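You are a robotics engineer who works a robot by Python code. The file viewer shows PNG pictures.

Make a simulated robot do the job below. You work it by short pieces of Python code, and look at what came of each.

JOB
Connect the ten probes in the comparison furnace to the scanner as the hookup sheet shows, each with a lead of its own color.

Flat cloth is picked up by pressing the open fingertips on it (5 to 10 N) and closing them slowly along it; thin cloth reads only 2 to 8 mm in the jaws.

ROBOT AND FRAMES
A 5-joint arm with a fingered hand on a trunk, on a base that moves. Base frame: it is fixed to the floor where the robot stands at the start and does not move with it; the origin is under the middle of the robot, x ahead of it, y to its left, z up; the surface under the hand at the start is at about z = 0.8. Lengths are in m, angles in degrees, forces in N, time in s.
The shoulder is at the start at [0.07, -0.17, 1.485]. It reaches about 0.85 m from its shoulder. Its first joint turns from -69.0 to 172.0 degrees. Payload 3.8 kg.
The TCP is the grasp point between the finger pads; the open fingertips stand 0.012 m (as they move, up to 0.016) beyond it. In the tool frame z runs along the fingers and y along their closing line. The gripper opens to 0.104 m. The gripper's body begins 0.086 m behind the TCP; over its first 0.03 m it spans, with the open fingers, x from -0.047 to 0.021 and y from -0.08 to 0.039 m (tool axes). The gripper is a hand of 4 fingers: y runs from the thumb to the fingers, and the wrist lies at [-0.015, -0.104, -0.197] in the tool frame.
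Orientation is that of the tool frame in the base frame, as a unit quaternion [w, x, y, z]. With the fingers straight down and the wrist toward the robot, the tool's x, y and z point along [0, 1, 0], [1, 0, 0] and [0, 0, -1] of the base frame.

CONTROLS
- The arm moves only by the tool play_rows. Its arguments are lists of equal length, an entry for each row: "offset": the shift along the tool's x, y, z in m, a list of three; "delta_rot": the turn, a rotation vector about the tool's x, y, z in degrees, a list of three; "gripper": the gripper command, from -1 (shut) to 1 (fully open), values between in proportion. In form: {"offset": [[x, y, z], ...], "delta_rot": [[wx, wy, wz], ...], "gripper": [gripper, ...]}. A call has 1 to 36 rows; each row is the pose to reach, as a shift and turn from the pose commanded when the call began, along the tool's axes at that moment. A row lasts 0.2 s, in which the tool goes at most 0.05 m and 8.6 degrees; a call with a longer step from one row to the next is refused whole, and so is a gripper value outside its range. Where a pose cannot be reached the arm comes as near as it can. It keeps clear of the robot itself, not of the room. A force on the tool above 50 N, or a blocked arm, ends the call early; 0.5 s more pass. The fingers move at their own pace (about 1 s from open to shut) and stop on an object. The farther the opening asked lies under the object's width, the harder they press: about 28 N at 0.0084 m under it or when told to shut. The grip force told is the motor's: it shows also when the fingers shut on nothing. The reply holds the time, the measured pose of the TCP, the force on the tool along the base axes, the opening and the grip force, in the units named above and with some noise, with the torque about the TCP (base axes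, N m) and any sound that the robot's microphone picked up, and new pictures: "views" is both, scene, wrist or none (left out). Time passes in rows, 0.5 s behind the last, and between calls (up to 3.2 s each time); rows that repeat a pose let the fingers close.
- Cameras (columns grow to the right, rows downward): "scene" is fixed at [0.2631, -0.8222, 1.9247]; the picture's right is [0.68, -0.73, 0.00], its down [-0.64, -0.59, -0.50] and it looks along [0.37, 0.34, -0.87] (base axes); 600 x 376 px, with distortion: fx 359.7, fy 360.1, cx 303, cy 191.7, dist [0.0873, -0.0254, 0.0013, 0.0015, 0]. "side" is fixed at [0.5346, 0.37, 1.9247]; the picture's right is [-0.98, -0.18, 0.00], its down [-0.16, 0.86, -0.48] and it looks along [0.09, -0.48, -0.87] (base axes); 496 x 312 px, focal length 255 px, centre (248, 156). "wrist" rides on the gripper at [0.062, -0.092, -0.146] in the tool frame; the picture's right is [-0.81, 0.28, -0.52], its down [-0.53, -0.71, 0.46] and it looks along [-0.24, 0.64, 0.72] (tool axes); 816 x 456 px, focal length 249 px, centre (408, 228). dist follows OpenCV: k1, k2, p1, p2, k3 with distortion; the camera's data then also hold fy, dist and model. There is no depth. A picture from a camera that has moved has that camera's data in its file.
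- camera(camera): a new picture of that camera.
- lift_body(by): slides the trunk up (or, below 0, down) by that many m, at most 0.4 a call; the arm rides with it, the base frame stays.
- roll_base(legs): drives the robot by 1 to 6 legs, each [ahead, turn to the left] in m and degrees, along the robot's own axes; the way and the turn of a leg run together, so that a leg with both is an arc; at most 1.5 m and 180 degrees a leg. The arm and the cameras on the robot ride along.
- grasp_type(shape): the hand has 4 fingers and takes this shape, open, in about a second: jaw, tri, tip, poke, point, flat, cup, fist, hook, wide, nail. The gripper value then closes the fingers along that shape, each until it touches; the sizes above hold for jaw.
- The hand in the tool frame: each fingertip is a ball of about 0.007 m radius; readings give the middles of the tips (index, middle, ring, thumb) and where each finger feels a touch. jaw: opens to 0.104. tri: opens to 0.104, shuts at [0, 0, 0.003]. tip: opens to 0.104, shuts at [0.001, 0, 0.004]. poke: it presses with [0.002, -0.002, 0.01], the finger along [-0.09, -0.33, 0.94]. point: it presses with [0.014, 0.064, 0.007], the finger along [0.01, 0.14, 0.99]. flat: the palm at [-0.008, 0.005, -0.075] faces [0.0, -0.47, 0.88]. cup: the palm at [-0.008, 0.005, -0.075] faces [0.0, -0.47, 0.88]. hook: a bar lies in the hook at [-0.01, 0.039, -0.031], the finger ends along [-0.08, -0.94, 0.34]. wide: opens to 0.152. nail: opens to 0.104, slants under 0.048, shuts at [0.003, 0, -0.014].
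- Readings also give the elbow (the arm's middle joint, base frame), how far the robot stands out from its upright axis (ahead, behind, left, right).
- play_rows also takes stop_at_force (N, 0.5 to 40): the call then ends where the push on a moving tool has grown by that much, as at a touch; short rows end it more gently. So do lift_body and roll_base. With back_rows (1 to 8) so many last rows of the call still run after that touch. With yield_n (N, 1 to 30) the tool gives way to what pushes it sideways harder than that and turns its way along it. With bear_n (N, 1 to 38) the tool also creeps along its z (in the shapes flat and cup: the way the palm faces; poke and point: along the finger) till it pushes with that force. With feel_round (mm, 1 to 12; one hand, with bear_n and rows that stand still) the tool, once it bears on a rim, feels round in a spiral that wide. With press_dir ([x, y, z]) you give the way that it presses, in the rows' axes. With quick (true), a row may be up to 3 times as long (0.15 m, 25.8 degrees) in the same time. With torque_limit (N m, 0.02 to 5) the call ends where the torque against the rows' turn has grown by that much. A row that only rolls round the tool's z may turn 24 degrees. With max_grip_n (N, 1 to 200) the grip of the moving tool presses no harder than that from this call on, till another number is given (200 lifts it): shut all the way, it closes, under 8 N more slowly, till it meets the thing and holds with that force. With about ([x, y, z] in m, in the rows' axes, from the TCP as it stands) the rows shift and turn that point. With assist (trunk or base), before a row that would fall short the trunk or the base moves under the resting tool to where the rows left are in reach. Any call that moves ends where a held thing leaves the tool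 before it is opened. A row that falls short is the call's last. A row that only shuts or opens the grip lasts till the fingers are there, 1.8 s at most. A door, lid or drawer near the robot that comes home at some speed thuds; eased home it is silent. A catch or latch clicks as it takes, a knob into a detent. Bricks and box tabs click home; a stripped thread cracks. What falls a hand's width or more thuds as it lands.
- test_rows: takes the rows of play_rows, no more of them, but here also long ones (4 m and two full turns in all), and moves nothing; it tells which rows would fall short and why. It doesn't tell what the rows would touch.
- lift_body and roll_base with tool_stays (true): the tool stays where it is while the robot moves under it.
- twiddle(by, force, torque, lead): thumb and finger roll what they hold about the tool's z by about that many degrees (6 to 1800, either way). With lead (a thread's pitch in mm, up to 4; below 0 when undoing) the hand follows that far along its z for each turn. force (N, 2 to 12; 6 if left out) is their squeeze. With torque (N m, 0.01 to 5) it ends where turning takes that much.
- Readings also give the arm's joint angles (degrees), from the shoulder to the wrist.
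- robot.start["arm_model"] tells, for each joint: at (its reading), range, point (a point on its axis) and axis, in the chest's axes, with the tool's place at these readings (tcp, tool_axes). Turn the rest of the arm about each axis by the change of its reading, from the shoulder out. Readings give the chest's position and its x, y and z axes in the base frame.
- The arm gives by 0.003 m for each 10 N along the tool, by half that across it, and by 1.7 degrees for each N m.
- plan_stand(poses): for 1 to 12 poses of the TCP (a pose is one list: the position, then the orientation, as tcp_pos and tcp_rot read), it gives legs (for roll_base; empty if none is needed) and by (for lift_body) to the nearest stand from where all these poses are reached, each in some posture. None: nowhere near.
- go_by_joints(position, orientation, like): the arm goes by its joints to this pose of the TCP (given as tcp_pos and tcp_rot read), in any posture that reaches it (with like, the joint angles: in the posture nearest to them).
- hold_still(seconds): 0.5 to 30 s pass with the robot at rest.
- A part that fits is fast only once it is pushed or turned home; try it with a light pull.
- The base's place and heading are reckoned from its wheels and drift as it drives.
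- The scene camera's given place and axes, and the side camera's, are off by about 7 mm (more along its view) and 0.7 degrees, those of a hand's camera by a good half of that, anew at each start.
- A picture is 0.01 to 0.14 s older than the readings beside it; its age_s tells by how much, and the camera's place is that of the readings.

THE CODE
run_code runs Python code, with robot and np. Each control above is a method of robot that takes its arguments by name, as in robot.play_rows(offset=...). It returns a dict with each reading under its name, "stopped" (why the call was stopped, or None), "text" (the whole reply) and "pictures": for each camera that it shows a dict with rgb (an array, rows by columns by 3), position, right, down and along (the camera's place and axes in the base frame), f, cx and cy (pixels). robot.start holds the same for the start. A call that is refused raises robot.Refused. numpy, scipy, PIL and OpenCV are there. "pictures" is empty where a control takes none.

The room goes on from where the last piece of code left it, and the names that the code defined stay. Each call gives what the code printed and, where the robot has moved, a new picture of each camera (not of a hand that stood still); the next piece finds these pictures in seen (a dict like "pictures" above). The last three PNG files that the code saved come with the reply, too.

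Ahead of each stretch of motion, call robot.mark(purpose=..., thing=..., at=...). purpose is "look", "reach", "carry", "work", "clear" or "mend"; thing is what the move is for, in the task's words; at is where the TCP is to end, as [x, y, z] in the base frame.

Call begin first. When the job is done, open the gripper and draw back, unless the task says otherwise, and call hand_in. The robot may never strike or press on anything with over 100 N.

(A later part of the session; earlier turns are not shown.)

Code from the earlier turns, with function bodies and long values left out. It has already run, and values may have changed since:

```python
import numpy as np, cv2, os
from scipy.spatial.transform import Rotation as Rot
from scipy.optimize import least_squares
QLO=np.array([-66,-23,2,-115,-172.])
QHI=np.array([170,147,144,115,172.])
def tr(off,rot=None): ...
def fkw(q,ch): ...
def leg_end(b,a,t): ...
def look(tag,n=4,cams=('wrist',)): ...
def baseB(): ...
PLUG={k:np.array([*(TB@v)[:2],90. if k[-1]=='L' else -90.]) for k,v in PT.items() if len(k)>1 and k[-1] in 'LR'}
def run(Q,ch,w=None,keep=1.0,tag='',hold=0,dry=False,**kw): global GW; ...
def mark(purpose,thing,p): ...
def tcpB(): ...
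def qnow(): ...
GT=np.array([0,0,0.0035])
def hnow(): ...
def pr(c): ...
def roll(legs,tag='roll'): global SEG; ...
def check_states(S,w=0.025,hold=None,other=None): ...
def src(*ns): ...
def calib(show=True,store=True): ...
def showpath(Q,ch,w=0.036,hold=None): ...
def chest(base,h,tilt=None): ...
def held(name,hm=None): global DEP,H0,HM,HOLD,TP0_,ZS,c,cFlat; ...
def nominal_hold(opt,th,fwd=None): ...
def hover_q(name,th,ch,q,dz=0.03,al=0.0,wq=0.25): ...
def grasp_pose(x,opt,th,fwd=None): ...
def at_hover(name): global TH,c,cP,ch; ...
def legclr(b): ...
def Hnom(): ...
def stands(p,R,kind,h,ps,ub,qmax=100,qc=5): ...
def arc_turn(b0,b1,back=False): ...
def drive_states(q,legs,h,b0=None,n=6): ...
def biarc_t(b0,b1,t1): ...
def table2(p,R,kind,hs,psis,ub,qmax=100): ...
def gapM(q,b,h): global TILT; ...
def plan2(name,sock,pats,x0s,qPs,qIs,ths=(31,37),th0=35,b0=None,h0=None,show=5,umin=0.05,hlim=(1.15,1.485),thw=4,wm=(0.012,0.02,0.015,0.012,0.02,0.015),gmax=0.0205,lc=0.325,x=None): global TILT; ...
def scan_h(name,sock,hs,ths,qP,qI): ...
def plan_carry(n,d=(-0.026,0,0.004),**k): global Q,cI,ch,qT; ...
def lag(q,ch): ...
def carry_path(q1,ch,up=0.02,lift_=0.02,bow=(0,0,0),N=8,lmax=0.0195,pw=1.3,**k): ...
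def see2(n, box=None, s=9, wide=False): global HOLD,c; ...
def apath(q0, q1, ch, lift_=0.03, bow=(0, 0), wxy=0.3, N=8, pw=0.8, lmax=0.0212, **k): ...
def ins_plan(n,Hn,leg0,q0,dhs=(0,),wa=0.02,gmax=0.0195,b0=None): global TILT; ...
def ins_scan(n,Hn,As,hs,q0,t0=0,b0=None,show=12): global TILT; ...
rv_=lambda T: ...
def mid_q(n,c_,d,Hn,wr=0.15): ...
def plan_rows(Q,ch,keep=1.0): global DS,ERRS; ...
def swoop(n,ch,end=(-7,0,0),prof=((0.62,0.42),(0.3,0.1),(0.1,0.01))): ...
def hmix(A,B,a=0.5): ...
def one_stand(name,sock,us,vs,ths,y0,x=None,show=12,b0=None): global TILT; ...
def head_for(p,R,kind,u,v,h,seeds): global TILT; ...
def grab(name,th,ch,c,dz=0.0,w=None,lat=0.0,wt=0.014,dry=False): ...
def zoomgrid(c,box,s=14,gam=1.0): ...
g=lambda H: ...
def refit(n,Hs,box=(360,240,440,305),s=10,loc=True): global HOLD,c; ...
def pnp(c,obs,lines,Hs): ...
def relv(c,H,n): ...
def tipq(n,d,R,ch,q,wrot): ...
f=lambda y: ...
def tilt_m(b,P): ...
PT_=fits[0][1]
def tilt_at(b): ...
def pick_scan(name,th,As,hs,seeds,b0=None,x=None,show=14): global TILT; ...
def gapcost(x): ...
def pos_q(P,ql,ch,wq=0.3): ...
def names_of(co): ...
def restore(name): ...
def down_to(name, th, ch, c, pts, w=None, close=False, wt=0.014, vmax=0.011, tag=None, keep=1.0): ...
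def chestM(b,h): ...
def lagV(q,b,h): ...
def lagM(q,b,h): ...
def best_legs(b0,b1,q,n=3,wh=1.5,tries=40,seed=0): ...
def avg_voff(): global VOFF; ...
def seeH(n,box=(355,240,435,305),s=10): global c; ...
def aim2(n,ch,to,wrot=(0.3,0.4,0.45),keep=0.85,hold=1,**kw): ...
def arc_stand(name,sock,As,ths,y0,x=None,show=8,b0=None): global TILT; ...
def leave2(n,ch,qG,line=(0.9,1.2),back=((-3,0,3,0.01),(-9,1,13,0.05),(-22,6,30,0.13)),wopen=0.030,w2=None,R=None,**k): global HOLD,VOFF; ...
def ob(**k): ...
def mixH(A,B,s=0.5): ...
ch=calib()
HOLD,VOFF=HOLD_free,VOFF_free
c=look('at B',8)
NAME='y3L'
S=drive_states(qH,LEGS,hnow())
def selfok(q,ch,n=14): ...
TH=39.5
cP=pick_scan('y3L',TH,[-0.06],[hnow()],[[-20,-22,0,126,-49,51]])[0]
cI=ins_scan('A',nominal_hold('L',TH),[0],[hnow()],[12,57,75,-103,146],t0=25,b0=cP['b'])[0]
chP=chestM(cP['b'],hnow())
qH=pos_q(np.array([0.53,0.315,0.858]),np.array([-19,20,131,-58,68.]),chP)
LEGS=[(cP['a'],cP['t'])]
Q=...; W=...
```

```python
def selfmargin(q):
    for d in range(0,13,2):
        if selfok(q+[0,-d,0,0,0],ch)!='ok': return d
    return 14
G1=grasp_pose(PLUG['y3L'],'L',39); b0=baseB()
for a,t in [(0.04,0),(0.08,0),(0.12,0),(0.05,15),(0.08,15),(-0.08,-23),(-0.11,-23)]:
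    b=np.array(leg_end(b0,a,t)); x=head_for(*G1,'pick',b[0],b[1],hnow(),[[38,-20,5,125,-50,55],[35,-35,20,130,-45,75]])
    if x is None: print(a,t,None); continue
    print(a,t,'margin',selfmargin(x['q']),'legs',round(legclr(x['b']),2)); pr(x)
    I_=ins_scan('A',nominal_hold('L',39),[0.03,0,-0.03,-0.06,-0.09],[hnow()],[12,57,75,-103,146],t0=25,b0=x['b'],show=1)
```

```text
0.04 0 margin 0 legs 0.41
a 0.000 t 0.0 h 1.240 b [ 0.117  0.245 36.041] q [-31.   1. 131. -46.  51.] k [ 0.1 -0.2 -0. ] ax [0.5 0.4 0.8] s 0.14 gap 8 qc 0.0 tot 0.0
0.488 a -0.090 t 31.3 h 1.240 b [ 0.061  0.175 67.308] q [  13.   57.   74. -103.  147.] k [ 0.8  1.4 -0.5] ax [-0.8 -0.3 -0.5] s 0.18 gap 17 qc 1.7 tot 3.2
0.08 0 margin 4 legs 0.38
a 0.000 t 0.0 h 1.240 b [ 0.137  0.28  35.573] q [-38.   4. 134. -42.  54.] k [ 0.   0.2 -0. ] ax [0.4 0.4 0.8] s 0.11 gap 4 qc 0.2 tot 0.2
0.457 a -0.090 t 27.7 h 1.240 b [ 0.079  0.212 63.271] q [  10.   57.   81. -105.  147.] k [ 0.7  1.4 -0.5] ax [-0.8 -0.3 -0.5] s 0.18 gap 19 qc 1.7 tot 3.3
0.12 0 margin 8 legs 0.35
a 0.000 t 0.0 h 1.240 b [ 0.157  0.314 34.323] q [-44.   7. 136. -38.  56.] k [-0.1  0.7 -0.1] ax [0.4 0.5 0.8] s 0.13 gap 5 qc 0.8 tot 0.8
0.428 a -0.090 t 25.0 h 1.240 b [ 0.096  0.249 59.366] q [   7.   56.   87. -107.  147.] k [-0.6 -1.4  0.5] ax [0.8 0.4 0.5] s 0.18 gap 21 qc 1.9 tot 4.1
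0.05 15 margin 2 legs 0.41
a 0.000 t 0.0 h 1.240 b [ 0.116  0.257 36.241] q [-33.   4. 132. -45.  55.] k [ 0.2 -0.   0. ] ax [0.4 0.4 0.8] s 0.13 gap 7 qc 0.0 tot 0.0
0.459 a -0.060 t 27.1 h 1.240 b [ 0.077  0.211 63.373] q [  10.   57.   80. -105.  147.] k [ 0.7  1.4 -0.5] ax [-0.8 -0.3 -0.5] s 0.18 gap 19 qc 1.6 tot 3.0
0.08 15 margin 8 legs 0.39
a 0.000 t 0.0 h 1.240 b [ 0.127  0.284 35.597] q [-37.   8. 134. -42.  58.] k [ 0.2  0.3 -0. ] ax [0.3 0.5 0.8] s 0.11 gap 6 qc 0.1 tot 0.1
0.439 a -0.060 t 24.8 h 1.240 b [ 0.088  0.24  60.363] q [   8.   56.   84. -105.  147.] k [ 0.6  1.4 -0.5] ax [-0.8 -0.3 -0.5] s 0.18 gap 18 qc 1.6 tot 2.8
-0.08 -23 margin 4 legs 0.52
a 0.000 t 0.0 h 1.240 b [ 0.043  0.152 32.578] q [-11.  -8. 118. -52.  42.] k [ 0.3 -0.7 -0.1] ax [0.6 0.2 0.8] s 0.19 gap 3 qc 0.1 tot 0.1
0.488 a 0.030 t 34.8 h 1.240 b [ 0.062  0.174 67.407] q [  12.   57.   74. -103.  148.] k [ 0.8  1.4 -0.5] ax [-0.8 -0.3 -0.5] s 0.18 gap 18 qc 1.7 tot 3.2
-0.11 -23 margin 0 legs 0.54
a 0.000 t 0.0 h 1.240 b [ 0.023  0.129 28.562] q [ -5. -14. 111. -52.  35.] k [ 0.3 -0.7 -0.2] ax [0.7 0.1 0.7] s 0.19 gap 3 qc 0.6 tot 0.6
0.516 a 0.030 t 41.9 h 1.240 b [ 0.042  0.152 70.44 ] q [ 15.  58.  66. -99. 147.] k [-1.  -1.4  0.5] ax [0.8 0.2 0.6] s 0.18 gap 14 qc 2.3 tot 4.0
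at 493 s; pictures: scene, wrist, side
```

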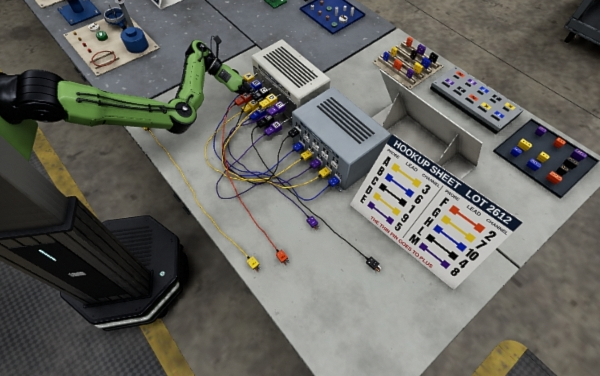

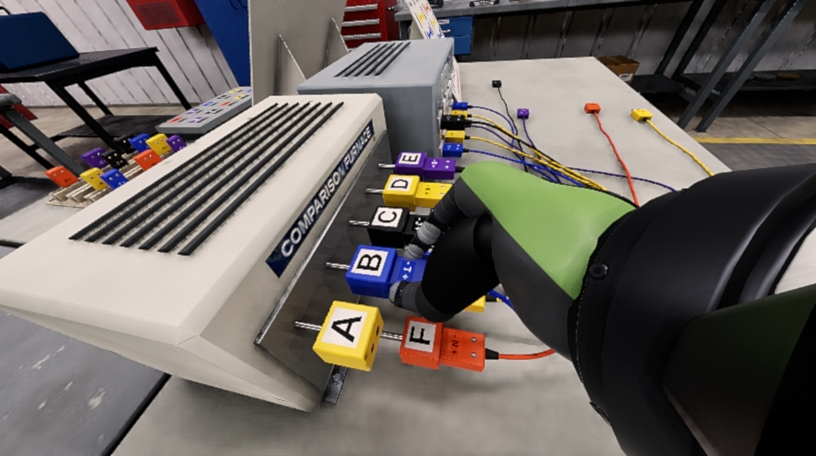

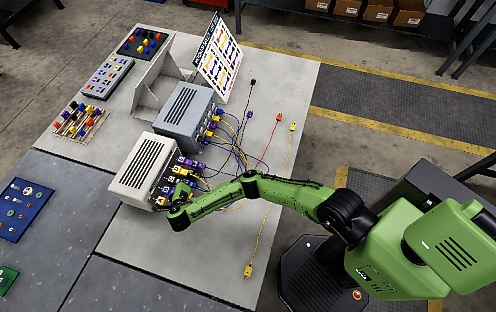

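```python
TH=39; b=np.array(leg_end(baseB(),0.085,15)); cP=head_for(*grasp_pose(PLUG['y3L'],'L',TH),'pick',b[0],b[1],hnow(),[[35,-35,20,130,-45,75]]); pr(cP)
cI=ins_scan('A',nominal_hold('L',TH),[-0.06,-0.08],[hnow()],[12,57,75,-103,146],t0=25,b0=cP['b'])[0]
LEGS=[(0.085,15),(0,cP['b'][2]-b[2])]; chP=chestM(cP['b'],hnow())
qH=hover_q(NAME,TH,chP,cP['q']+[0,5,0,0,5],dz=0.028,al=-0.016); print(qH.round(),fkw(qH,ch)[2],fkw(qH,chP)[2],lag(qH,ch),lagM(qH,cP['b'],hnow()))
def drive_M(q,legs,h,n=4):
    b=baseB(); out=[]
    for a,t in legs:
        for s in np.linspace(0,1,n): bb=np.array(leg_end(b,a*s,t*s)); out.append((fkw(q,chestM(bb,h))[2].round(3).tolist(),round(lagM(q,bb,h)*1000),round(legclr(bb),2)))
        b=np.array(leg_end(b,a,t))
    return out
print(drive_M(qH,LEGS,hnow()))
Q,W=leave2('B',ch,qH,line=(1.1,1.3),back=((-3,0,3,0.005),(-9,1,13,0.03),(-24,6,28,0.1)),w2=0.034,lift_=0.015,wxy=0.3,lmax=0.0175)
showpath(Q[5:],ch,0.032); run(Q,ch,w=W,keep=0.3,dry=True); print(ERRS)
```

```text
a 0.000 t 0.0 h 1.240 b [ 0.129  0.289 35.427] q [-38.   9. 134. -42.  59.] k [ 0.2  0.3 -0. ] ax [0.3 0.5 0.8] s 0.11 gap 6 qc 0.2 tot 0.2
0.453 a -0.080 t 26.2 h 1.240 b [ 0.077  0.229 61.591] q [  10.   57.   81. -104.  146.] k [ 0.7  1.4 -0.5] ax [-0.8 -0.3 -0.5] s 0.18 gap 14 qc 1.5 tot 2.7
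0.436 a -0.060 t 24.4 h 1.240 b [ 0.089  0.245 59.863] q [   8.   56.   85. -106.  147.] k [ 0.6  1.4 -0.5] ax [-0.8 -0.3 -0.5] s 0.18 gap 18 qc 1.6 tot 2.7
[-41.  17. 139. -43.  66.] [0.4359 0.399  0.8407] [0.5178 0.3358 0.8382] 0.013210478978474343 0.003120823559766071
[([0.44, 0.396, 0.839], 17, np.float64(0.44)), ([0.435, 0.451, 0.839], 17, np.float64(0.42)), ([0.427, 0.504, 0.839], 17, np.float64(0.4)), ([0.413, 0.557, 0.839], 17, np.float64(0.38)), ([0.413, 0.557, 0.839], 17, np.float64(0.38)), ([0.466, 0.486, 0.839], 17, np.float64(0.38)), ([0.501, 0.408, 0.839], 14, np.float64(0.38)), ([0.518, 0.336, 0.838], 3, np.float64(0.38))]
[[0.89, 0.17, 0.94], [0.86, 0.2, 0.94], [0.83, 0.22, 0.93], [0.81, 0.24, 0.92], [0.8, 0.25, 0.92], [0.77, 0.29, 0.91], [0.72, 0.33, 0.9], [0.65, 0.37, 0.9], [0.59, 0.4, 0.88], [0.52, 0.42, 0.87], [0.46, 0.41, 0.85], [0.44, 0.4, 0.84]]
[[2.0, 61.0, 92.0, -108.0, 141.0], [-7.0, 62.0, 110.0, -108.0, 124.0], [-17.0, 67.0, 118.0, -98.0, 112.0], [-22.0, 65.0, 129.0, -83.0, 102.0], [-25.0, 46.0, 138.0, -68.0, 88.0], [-38.0, 23.0, 139.0, -44.0, 71.0]]
24 rows gear 0.013 plug B bench 0.030 arm 0.10 max gap 0.031
dry ok 29 (np.float64(0.03942402369827467), np.float64(7.209191458438532))
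[20, 19, 19, 19, 18, 17, 15, 15, 16, 17, 19, 20, 20, 20, 20, 20, 21, 22, 21, 19, 18, 19, 21, 18, 14, 13, 14, 14, 14]
at 493 s; pictures: scene, wrist, side
```

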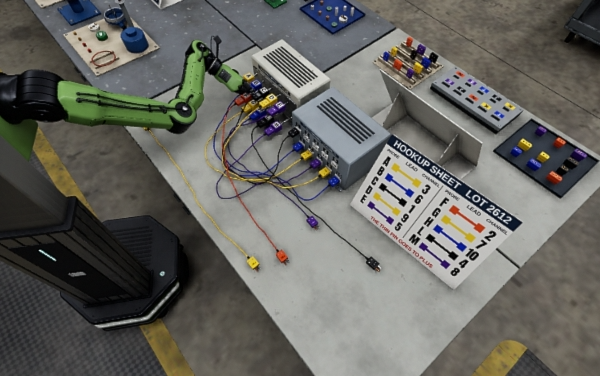

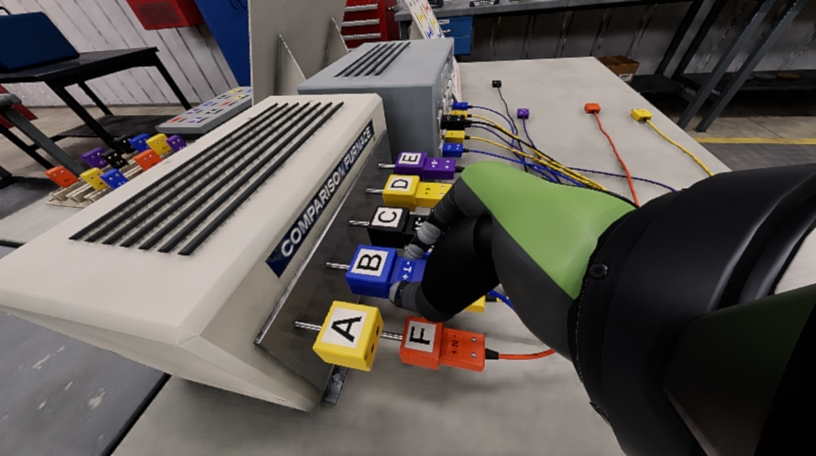

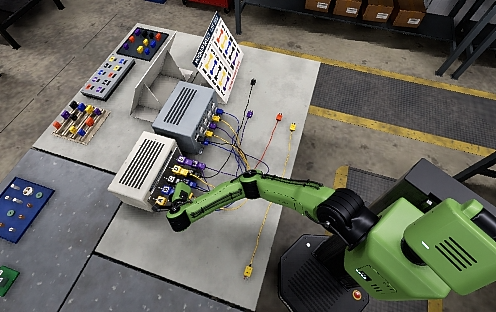

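```python
mark('clear','blue lead, plug in probe B',fkw(qH,ch)[2]); r=run(Q,ch,w=W,keep=0.3,tag='leave B')
if r and not r['stopped']:
    print(tcpB()[0]); mark('reach','yellow lead, plug for probe A',fkw(qH,chP)[2]); roll(LEGS)
```

```text
[leave B] 29 rows; miss mm [-0.4 -3.8  3.2] deg [-0.06 -0.27  0.38]
tcpB [0.4355 0.3951 0.8439] q [-40.9  17.9 140.4 -43.8  65.8] F [ 0.2982 -0.6641 -0.5   ] w 0.0336 ff 0.0 base [ 0.096  0.211 59.533] tilt [ 1.92 -1.13] stop None
[0.4355 0.3951 0.8439]
tcpB [0.5153 0.3316 0.8397] q [-41.4  20.6 139.1 -41.4  67.6] F [ 0.3685 -0.4519  0.1   ] w 0.0336 ff 0.1 base [ 0.124  0.291 35.533] tilt [ 1.25 -0.57] stop None
at 503 s; pictures: scene, wrist, side
```

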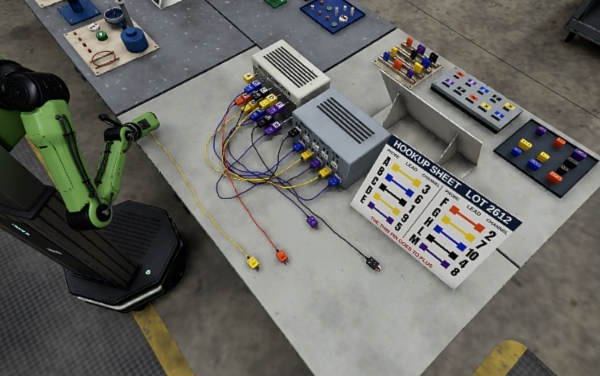

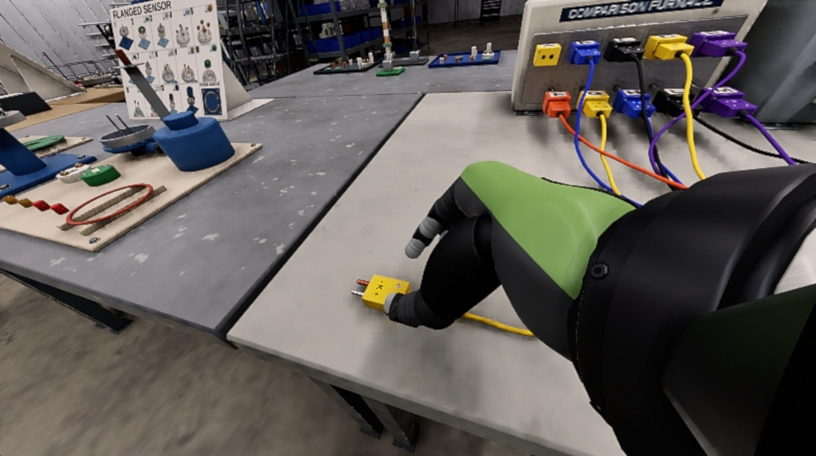

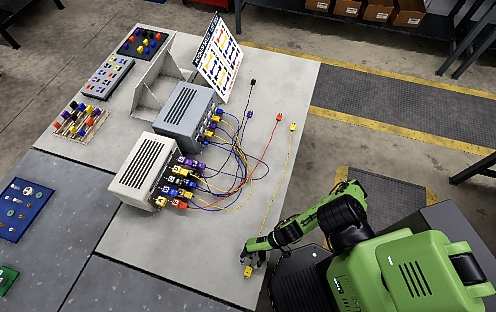

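```python
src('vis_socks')
FORCE=['A','B','F','G','C','D']; at_hover(NAME); FORCE=[]; print(PLUG[NAME])
```

```text
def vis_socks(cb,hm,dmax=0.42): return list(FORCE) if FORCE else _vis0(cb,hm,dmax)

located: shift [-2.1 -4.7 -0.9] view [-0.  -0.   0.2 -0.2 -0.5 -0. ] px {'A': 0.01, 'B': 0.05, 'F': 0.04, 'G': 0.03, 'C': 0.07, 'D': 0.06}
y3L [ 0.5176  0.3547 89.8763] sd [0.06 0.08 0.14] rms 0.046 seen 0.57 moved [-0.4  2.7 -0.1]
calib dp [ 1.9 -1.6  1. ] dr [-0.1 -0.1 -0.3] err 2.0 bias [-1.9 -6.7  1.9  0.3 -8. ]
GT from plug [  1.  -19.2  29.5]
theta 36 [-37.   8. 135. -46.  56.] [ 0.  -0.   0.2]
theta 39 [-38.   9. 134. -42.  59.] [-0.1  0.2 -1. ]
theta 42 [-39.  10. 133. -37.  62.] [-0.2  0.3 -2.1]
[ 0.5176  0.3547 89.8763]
at 503 s; pictures: scene, wrist, side, a.png
```

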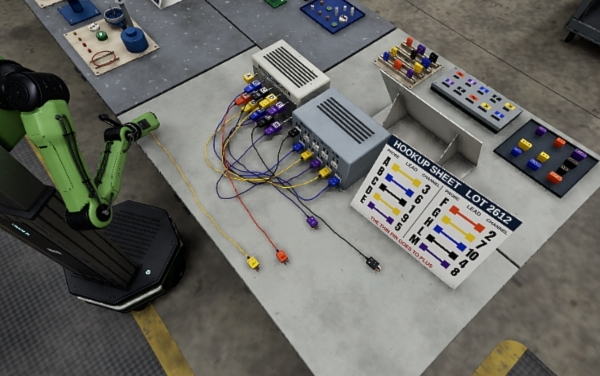

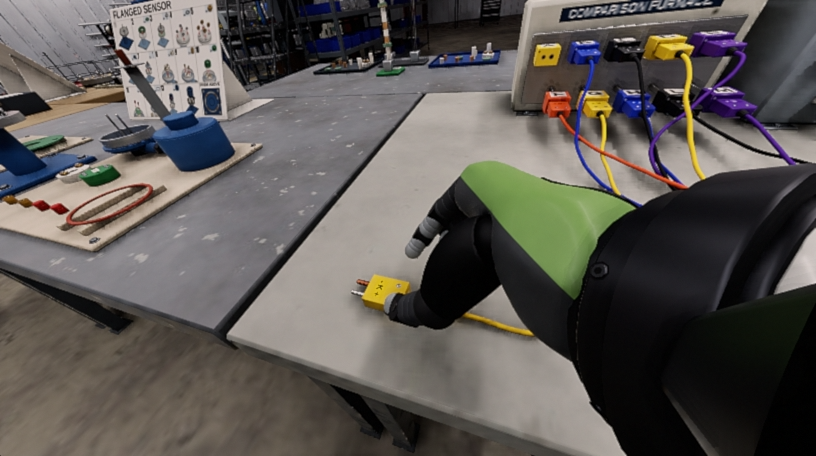

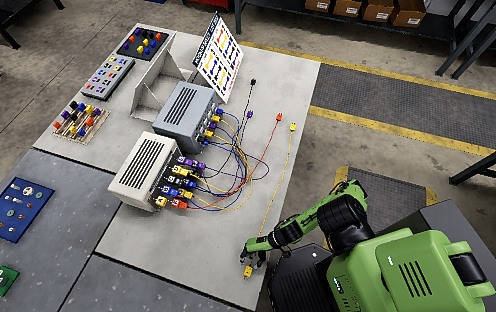

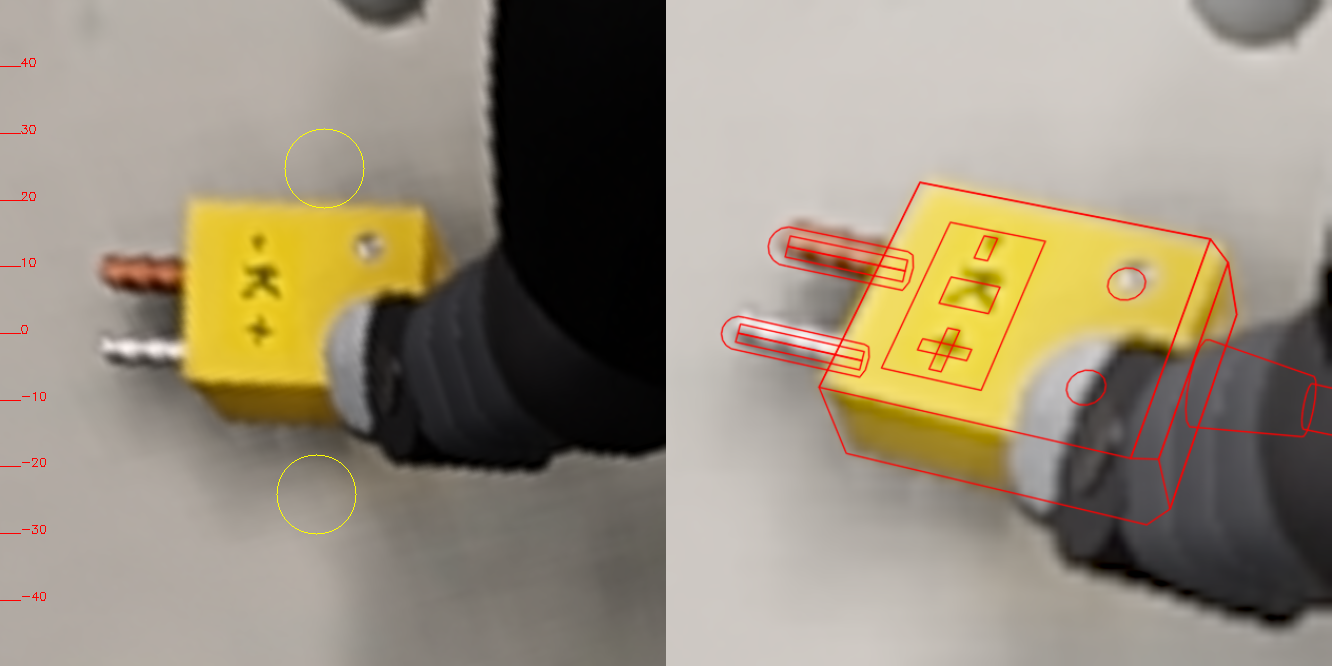

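```python
TH=37.5
mark('reach','yellow lead, plug for probe A',grasp_pose(PLUG[NAME],'L',TH)[0]); r=grab(NAME,TH,ch,c,dz=0.0008,w=0.033)
c=look('held '+NAME,8); FORCE=['A','B','F','G','C','D']; held(NAME); FORCE=[]
```

```text
end [-37.   9. 135. -44.  57.] [-0.  0.  0.] [-0.1  0.3 -0.3] off [ 0.1 -0.   0.2]
[pinch y3L] 7 rows; miss mm [6.3 0.9 2.7] deg [0.03 0.15 0.09]
tcpB [0.5236 0.3555 0.8136] q [-36.5   9.7 134.9 -45.1  57.9] F [-0.3332 -0.5468  0.5   ] w 0.0181 ff 28.3 base [ 0.127  0.299 34.6  ] tilt [ 1.23 -0.54] stop None
['touch: [[0.0011, 0.0112, 0.004], -, -, [0.0001, -0.0138, 0.0034]]']
located: shift [-1.4 -0.7 -0.1] view [-0.3 -0.2  0.5 -1.3 -1.3 -1.2] px {'A': 0.09, 'B': 0.1, 'F': 0.06, 'G': 0.06, 'C': 0.17, 'D': 0.17}
y3L [ 0.5228  0.356  89.088 ] sd [0.09 0.07 0.2 ] rms 0.05 seen 0.38 moved [ 5.2  1.4 -0.8]
pinch in plug axes [-16.4  -0.2   5.9] skew -1.6 touches in plug [[-15.5, -11.4, 6.7], [-16.0, 13.6, 5.4]]
at 506 s; pictures: scene, wrist, side, a.png
```

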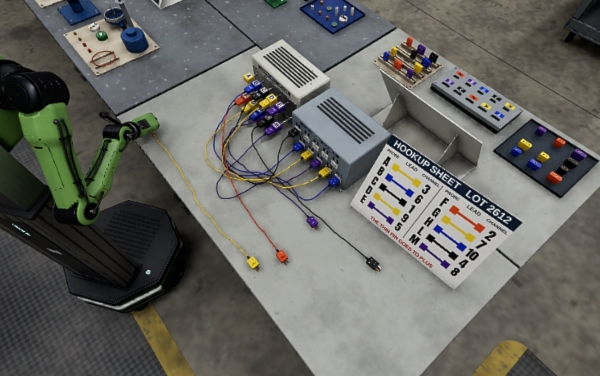

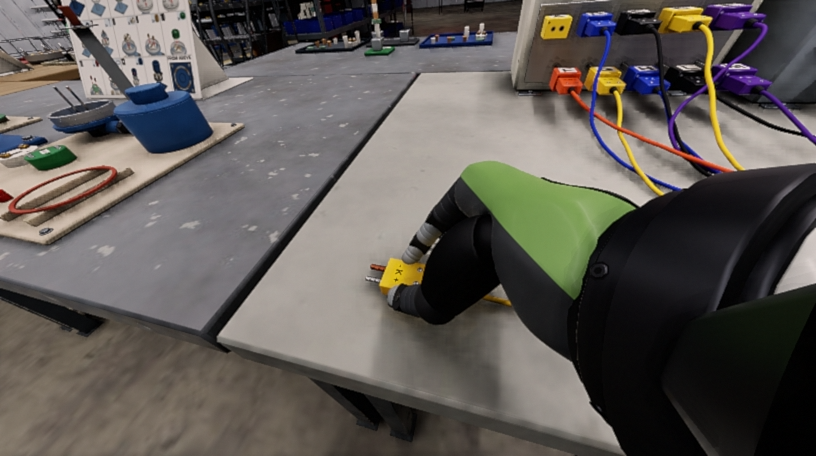

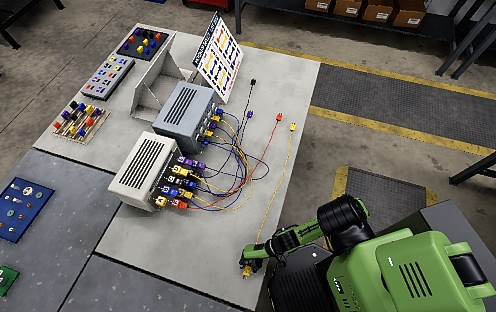

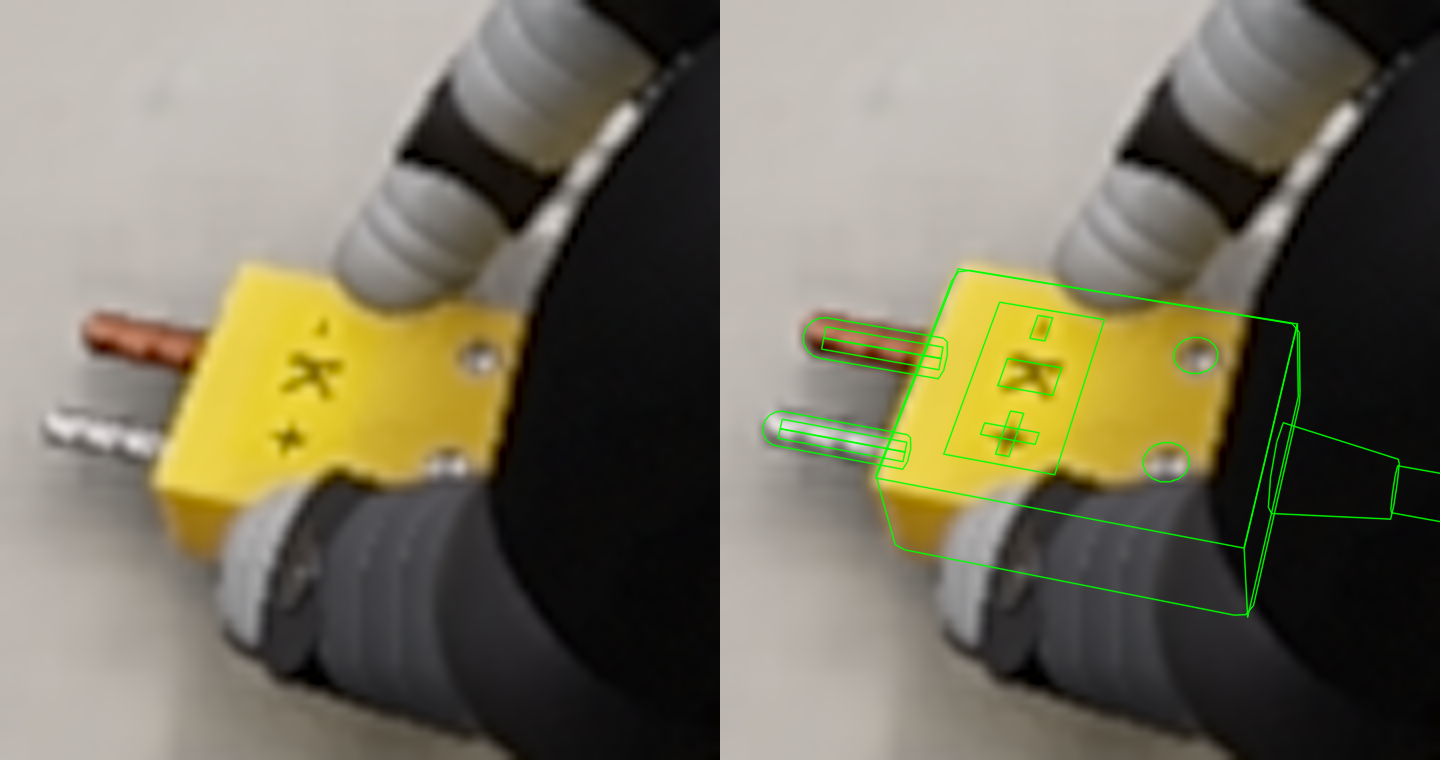

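```python
ch=calib(); p,R=tcpB(); q=qnow(); G=p+R@GT
def gt_at(P,q,R,ch,wr=0.3):
    def f(y): pp,RR=fkw(y,ch)[2:]; return np.r_[(pp+RR@GT-P)*3000,Rot.from_matrix(RR@R.T).as_rotvec(degrees=True)*wr,(y-q)*0.1]
    return least_squares(f,q,x_scale=5).x
Q=[gt_at(G+d,q,R,ch) for d in ([0,0,0],[0,0.0005,-0.0017],[0,0.001,-0.0033],[0,0.001,-0.0033])]; print(np.round(Q,1))
mark('mend','yellow lead, plug for probe A',p+[0,0.001,-0.0033]); r=run(Q,ch,w=[0.028,0.028,0.028,0.0],tag='pinch y3L b')
PLUG[NAME]=np.array([0.5228,0.356,89.1]); c=look('held '+NAME,8); FORCE=['A','B','F','G','C','D']; held(NAME); FORCE=[]
```

```text
calib dp [-0.4 -0.8 -1.8] dr [ 0.  -0.  -0.2] err 9.2 bias [-0.4 -6.6  0.9  0.  -7.7]
[[-36.6   9.3 134.3 -44.5  57.7]
 [-36.5   9.1 134.  -44.3  57.5]
 [-36.4   8.9 133.6 -44.1  57.3]
 [-36.4   8.9 133.6 -44.1  57.3]]
[pinch y3L b] 4 rows; miss mm [ 0.1 -1.3  2.2] deg [ 0.09 -0.32  0.01]
tcpB [0.5229 0.3552 0.8125] q [-36.5   9.3 134.4 -44.6  57.5] F [-0.7561 -0.3978  2.6   ] w 0.0177 ff 28.0 base [ 0.126  0.3   34.495] tilt [ 1.21 -0.55] stop None
['touch: [[0.0006, 0.0119, 0.0047], -, -, [0.0007, -0.0145, 0.0031]]']
located: shift [-0.2  0.3  0.1] view [-0.1  0.2 -0.1 -0.3  0.5  0.4] px {'A': 0.07, 'B': 0.03, 'F': 0.06, 'G': 0.02, 'C': 0.05, 'D': 0.13}
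y3L [ 0.5221  0.3554 87.516 ] sd [0.07 0.07 0.18] rms 0.047 seen 0.4 moved [-0.7 -0.6 -1.6]
pinch in plug axes [-15.6  -0.2   4. ] skew 0.1 touches in plug [[-14.4, -12.1, 3.9], [-15.3, 14.3, 4.0]]
at 508 s; pictures: scene, wrist, side, a.png
```

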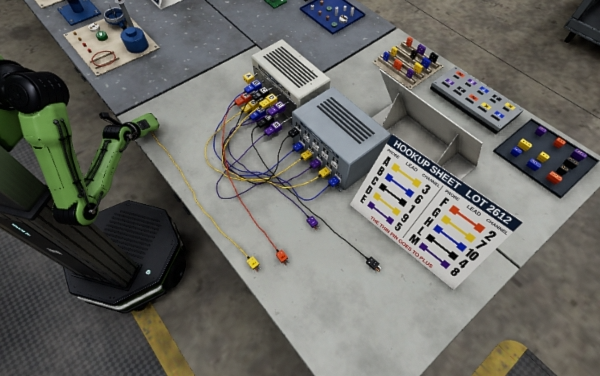

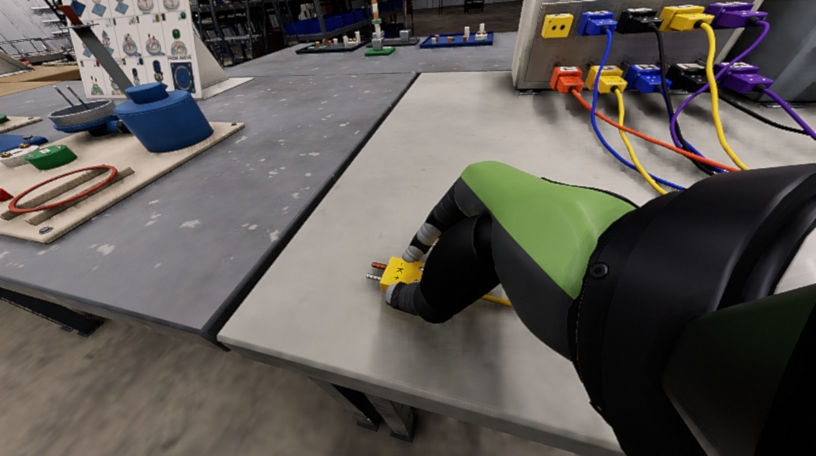

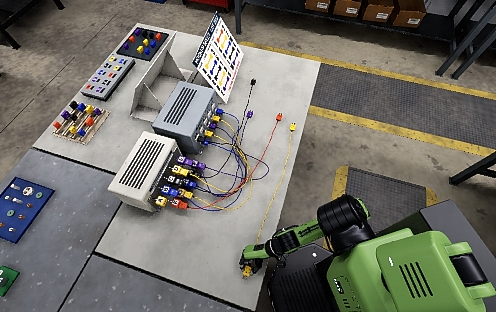

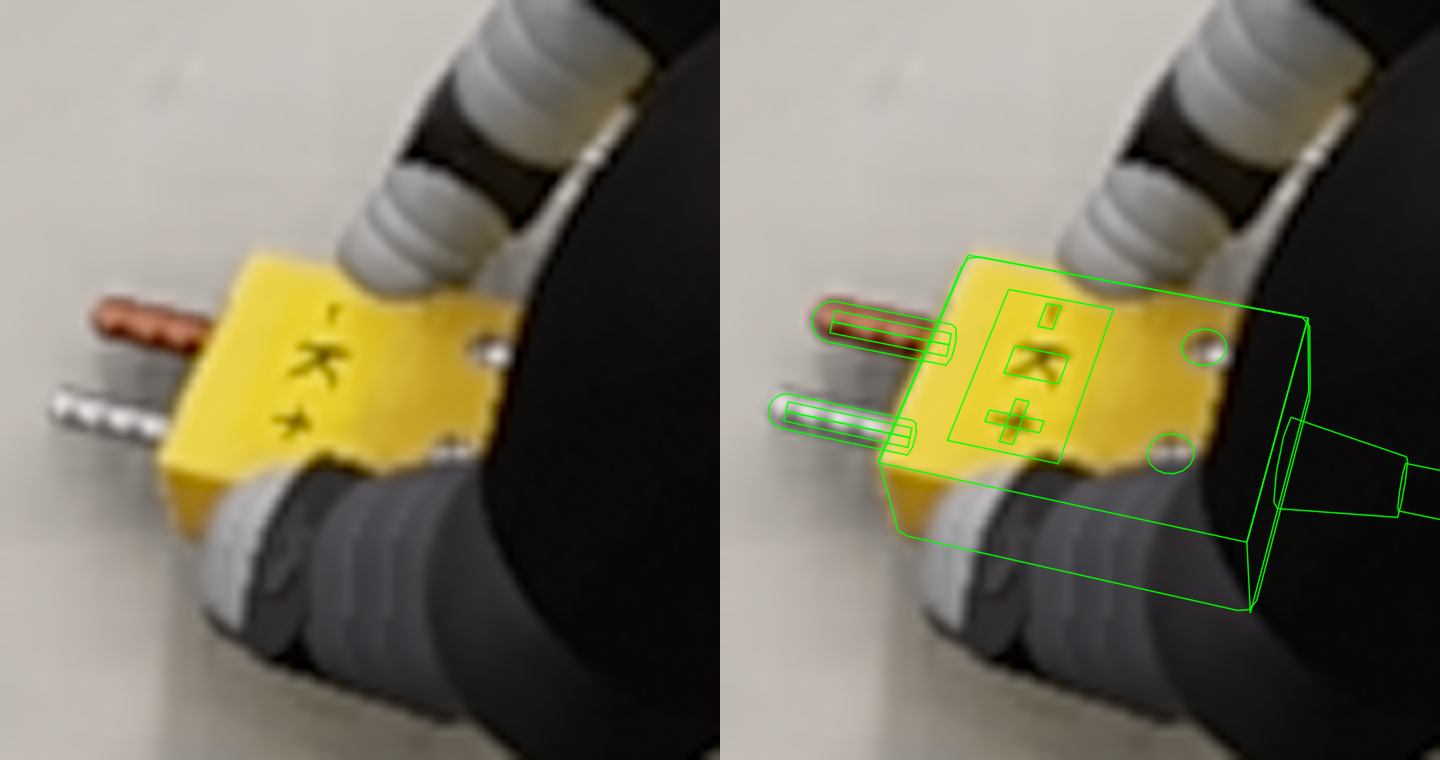

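```python
ch=calib(); Hn=Hnom()
I_=ins_scan('A',Hn,[-0.06,-0.08,-0.1],[hnow()],[12,57,75,-103,146],t0=25); cI=[x for x in I_ if x['a']==-0.08][0]; LEGS=[(cI['a'],cI['t'])]
qT,rv=mid_q('A',cI,(-0.028,0.006,0.006),Hn); print(qT.round(),rv.round(1)); chI=chestM(cI['b'],hnow())
for P in ([0.74,0.30,0.90],[0.68,0.34,0.89],[0.64,0.37,0.88]):
    s=np.linalg.norm(np.array(P[:2])-[0.52,0.355])/0.37; qM=pos_q(np.array(P),qnow()+(qT-qnow())*s,chI); print(qM.round(),drive_M(qM,LEGS,hnow(),3))
print(drive_M(qT,LEGS,hnow(),3))
```

```text
calib dp [-1.8 -0.  -4. ] dr [-0.1  0.2 -0.3] err 9.7 bias [-0.6 -5.9  1.2  0.2 -7.1]
0.437 a -0.060 t 23.2 h 1.240 b [ 0.084  0.257 57.793] q [  10.   56.   84. -103.  142.] k [-0.7 -1.3  0.5] ax [0.8 0.3 0.5] s 0.18 gap 11 qc 1.3 tot 2.4
0.454 a -0.080 t 25.0 h 1.240 b [ 0.071  0.241 59.552] q [  12.   56.   80. -101.  142.] k [ 0.7  1.3 -0.5] ax [-0.8 -0.3 -0.5] s 0.18 gap 8 qc 1.5 tot 2.7
0.47 a -0.100 t 26.9 h 1.240 b [ 0.059  0.226 61.438] q [ 13.  56.  75. -99. 141.] k [ 0.8  1.3 -0.5] ax [-0.8 -0.3 -0.5] s 0.18 gap 8 qc 1.7 tot 3.0
[   0.   59.   94. -104.  147.] [-3.3 -4.   5.8]
[ -15.   60.  121. -101.  111.] [([0.756, 0.084, 0.904], 6, np.float64(0.39)), ([0.759, 0.194, 0.902], 10, np.float64(0.42)), ([0.74, 0.3, 0.9], 16, np.float64(0.45))]
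[-19.  59. 130. -93.  94.] [([0.718, 0.145, 0.893], 11, np.float64(0.39)), ([0.709, 0.246, 0.892], 15, np.float64(0.42)), ([0.68, 0.34, 0.89], 21, np.float64(0.45))]
[-21.  55. 134. -85.  84.] [([0.695, 0.189, 0.882], 15, np.float64(0.39)), ([0.676, 0.284, 0.881], 18, np.float64(0.42)), ([0.64, 0.37, 0.88], 22, np.float64(0.45))]
[([0.834, -0.034, 0.922], 8, np.float64(0.39)), ([0.86, 0.096, 0.92], 5, np.float64(0.42)), ([0.86, 0.226, 0.917], 4, np.float64(0.45))]
at 508 s; pictures: scene, wrist, side
```

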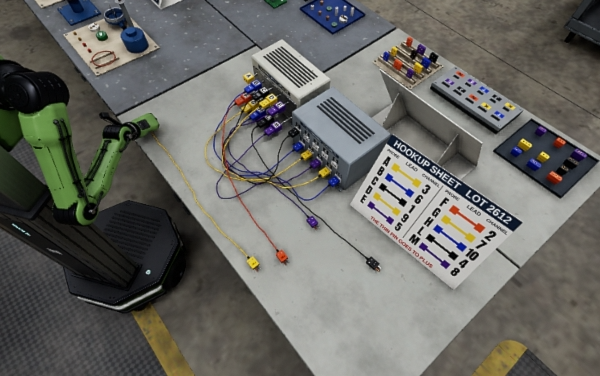

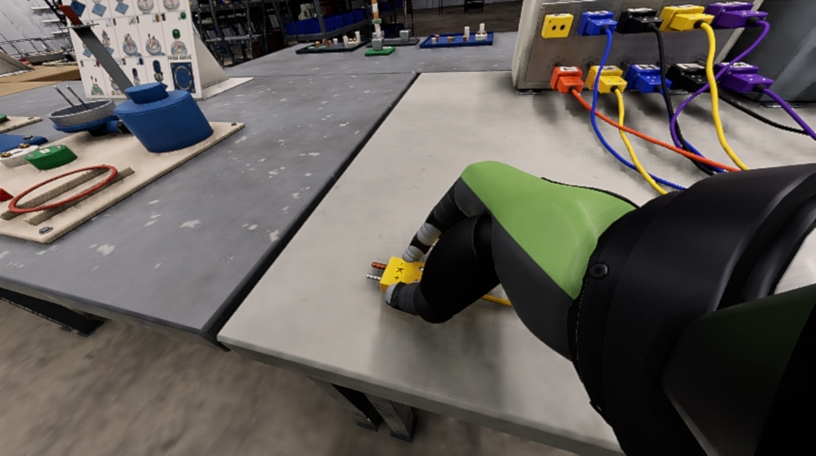

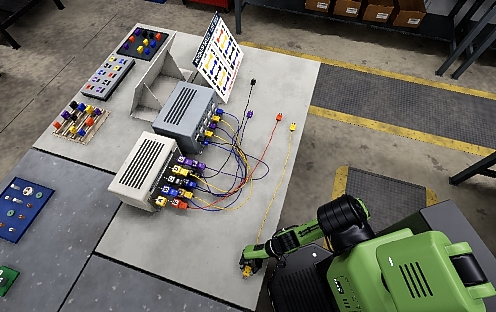

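```python
P=np.array([0.70,0.33,0.895]); qM=pos_q(P,qnow()+(qT-qnow())*0.55,chI); print(qM.round(),drive_M(qM,LEGS,hnow(),3))
Q=carry_path(qM,ch,up=0.022,lift_=0.02,pw=1.0); showpath(Q,ch,0.025,HOLD); ok=run(Q,ch,keep=0.3,dry=True); print(ERRS)
if max(ERRS)<=21:
    mark('carry','yellow lead, plug for probe A',fkw(qT,chI)[2]); r=run(Q,ch,keep=0.3,tag='carry A')
    if r and not r['stopped']: roll(LEGS)
```

```text
[-17.  58. 127. -98. 105.] [([0.732, 0.128, 0.898], 9, np.float64(0.39)), ([0.726, 0.232, 0.897], 14, np.float64(0.42)), ([0.7, 0.33, 0.895], 20, np.float64(0.45))]
[[0.54, 0.34, 0.83], [0.57, 0.3, 0.85], [0.61, 0.26, 0.87], [0.65, 0.22, 0.88], [0.67, 0.19, 0.89], [0.7, 0.16, 0.9], [0.73, 0.13, 0.9]]
[[-36.0, 17.0, 137.0, -49.0, 61.0], [-33.0, 49.0, 141.0, -64.0, 77.0], [-23.0, 54.0, 139.0, -90.0, 88.0], [-17.0, 58.0, 129.0, -98.0, 104.0]]
15 rows gear 0.077 plug G bench 0.009 arm 0.15 max gap 0.014
dry ok 15 (np.float64(0.03229747283421975), np.float64(6.947033274615596))
[11, 13, 17, 21, 17, 15, 17, 21, 22, 21, 20, 18, 16, 15, 14]
at 508 s; pictures: scene, wrist, side
```

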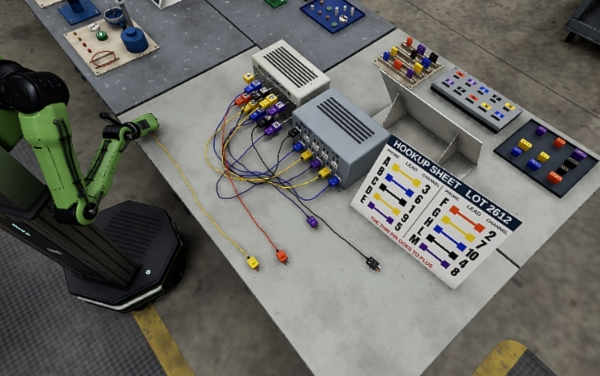

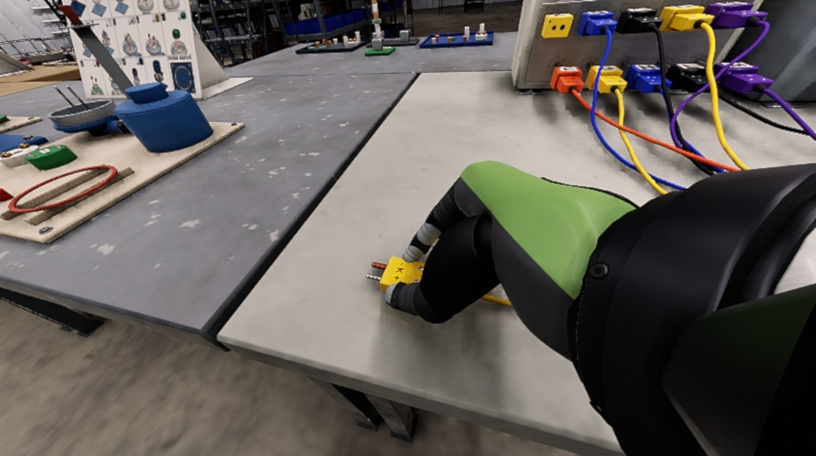

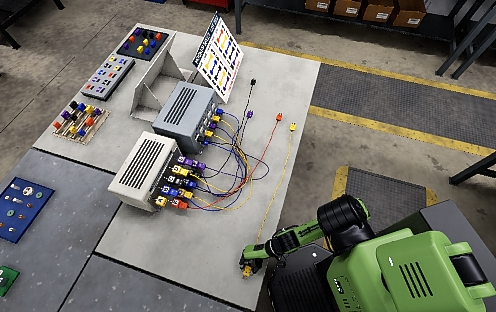

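```python
P=np.array([0.725,0.315,0.90]); qM=pos_q(P,qnow()+(qT-qnow())*0.62,chI); print(qM.round(),drive_M(qM,LEGS,hnow(),3))
Q=carry_path(qM,ch,up=0.022,lift_=0.015,pw=1.0,lmax=0.0165,N=10); showpath(Q,ch,0.025,HOLD); ok=run(Q,ch,keep=0.2,dry=True); print(ERRS)
if max(ERRS)<=21:
    mark('carry','yellow lead, plug for probe A',fkw(qT,chI)[2]); r=run(Q,ch,keep=0.2,tag='carry A')
    if r and not r['stopped']: roll(LEGS)
```

```text
[ -15.   59.  124. -101.  112.] [([0.749, 0.104, 0.903], 7, np.float64(0.39)), ([0.747, 0.212, 0.902], 11, np.float64(0.42)), ([0.725, 0.315, 0.9], 18, np.float64(0.45))]
[[0.54, 0.34, 0.83], [0.57, 0.3, 0.84], [0.62, 0.25, 0.87], [0.65, 0.21, 0.87], [0.66, 0.19, 0.88], [0.66, 0.2, 0.88], [0.69, 0.16, 0.89], [0.72, 0.14, 0.9], [0.74, 0.11, 0.91]]
[[-36.0, 17.0, 137.0, -49.0, 60.0], [-30.0, 49.0, 141.0, -72.0, 78.0], [-17.0, 45.0, 137.0, -98.0, 78.0], [-10.0, 46.0, 132.0, -109.0, 91.0], [-15.0, 59.0, 125.0, -101.0, 111.0]]
19 rows gear 0.063 plug H bench 0.013 arm 0.10 max gap 0.014
dry ok 19 (np.float64(0.03757302207733505), np.float64(6.663159609908277))
[10, 12, 16, 19, 19, 19, 21, 23, 22, 21, 21, 20, 19, 18, 17, 16, 14, 12, 12]
at 508 s; pictures: scene, wrist, side
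```

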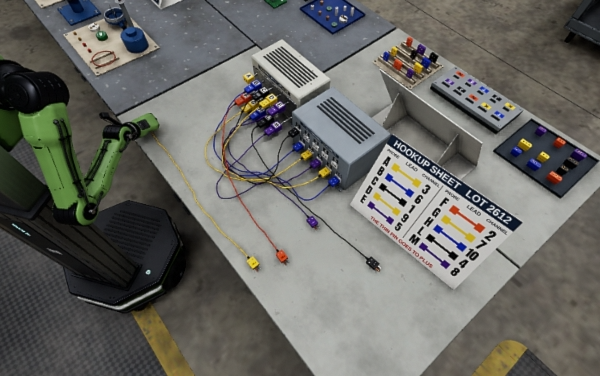

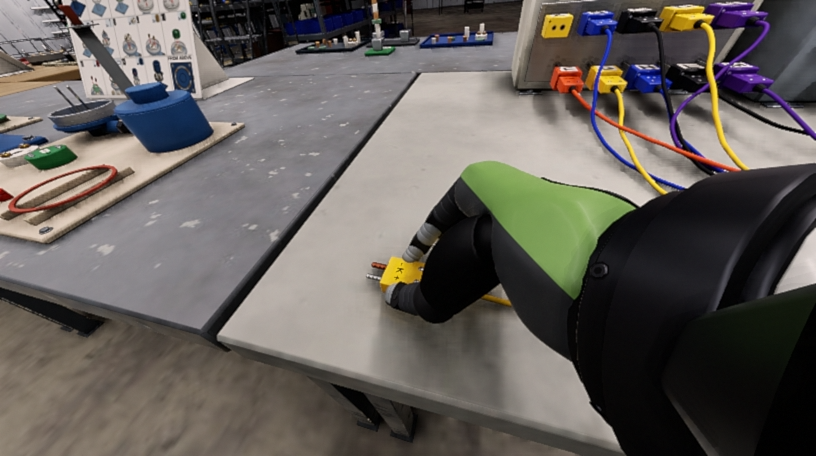

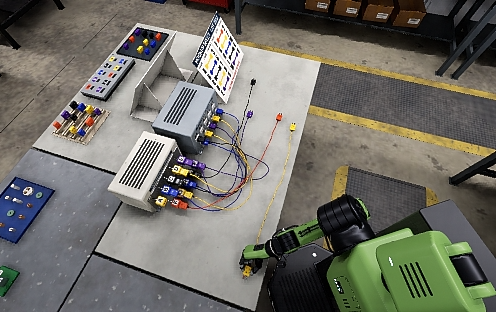

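```python
best=None
for pw in (0.7,1.0,1.4):
  for bow in ((0,0,0),(0.02,0.02,0),(0.04,0.035,0)):
    for lf in (0.005,0.02):
        Q=carry_path(qM,ch,up=0.018,lift_=lf,pw=pw,lmax=0.05,bow=bow); plan_rows(Q,ch,0.3); print(pw,bow,lf,len(Q),max(ERRS),np.round(Q[:,2].max()))
        if best is None or max(ERRS)+0.3*len(Q)<best[0]: best=(max(ERRS)+0.3*len(Q),Q)
Q=best[1]; showpath(Q,ch,0.025,HOLD); run(Q,ch,keep=0.3,dry=True); print(ERRS)
```

```text
0.7 (0, 0, 0) 0.005 13 25 140.0
0.7 (0, 0, 0) 0.02 16 24 141.0
0.7 (0.02, 0.02, 0) 0.005 13 25 137.0
0.7 (0.02, 0.02, 0) 0.02 13 24 139.0
0.7 (0.04, 0.035, 0) 0.005 13 24 135.0
0.7 (0.04, 0.035, 0) 0.02 13 24 136.0
1.0 (0, 0, 0) 0.005 14 25 140.0
1.0 (0, 0, 0) 0.02 16 24 141.0
1.0 (0.02, 0.02, 0) 0.005 13 24 137.0
1.0 (0.02, 0.02, 0) 0.02 14 24 139.0
1.0 (0.04, 0.035, 0) 0.005 14 24 135.0
1.0 (0.04, 0.035, 0) 0.02 14 23 136.0
1.4 (0, 0, 0) 0.005 15 24 140.0
1.4 (0, 0, 0) 0.02 17 24 141.0
1.4 (0.02, 0.02, 0) 0.005 14 24 137.0
1.4 (0.02, 0.02, 0) 0.02 15 24 139.0
1.4 (0.04, 0.035, 0) 0.005 14 23 134.0
1.4 (0.04, 0.035, 0) 0.02 15 23 136.0
[[0.55, 0.35, 0.83], [0.61, 0.32, 0.85], [0.66, 0.27, 0.87], [0.7, 0.22, 0.89], [0.73, 0.17, 0.9], [0.75, 0.12, 0.9], [0.75, 0.1, 0.91]]
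[[-33.0, 16.0, 135.0, -48.0, 62.0], [-20.0, 41.0, 135.0, -72.0, 82.0], [-15.0, 54.0, 130.0, -91.0, 101.0], [-15.0, 59.0, 124.0, -101.0, 112.0]]
14 rows gear 0.063 plug H bench 0.010 arm 0.12 max gap 0.015
dry ok 14 (np.float64(0.036113932704962354), np.float64(6.515764216545567))
[11, 14, 18, 21, 23, 23, 23, 21, 20, 18, 16, 14, 13, 12]
at 508 s; pictures: scene, wrist, side
```

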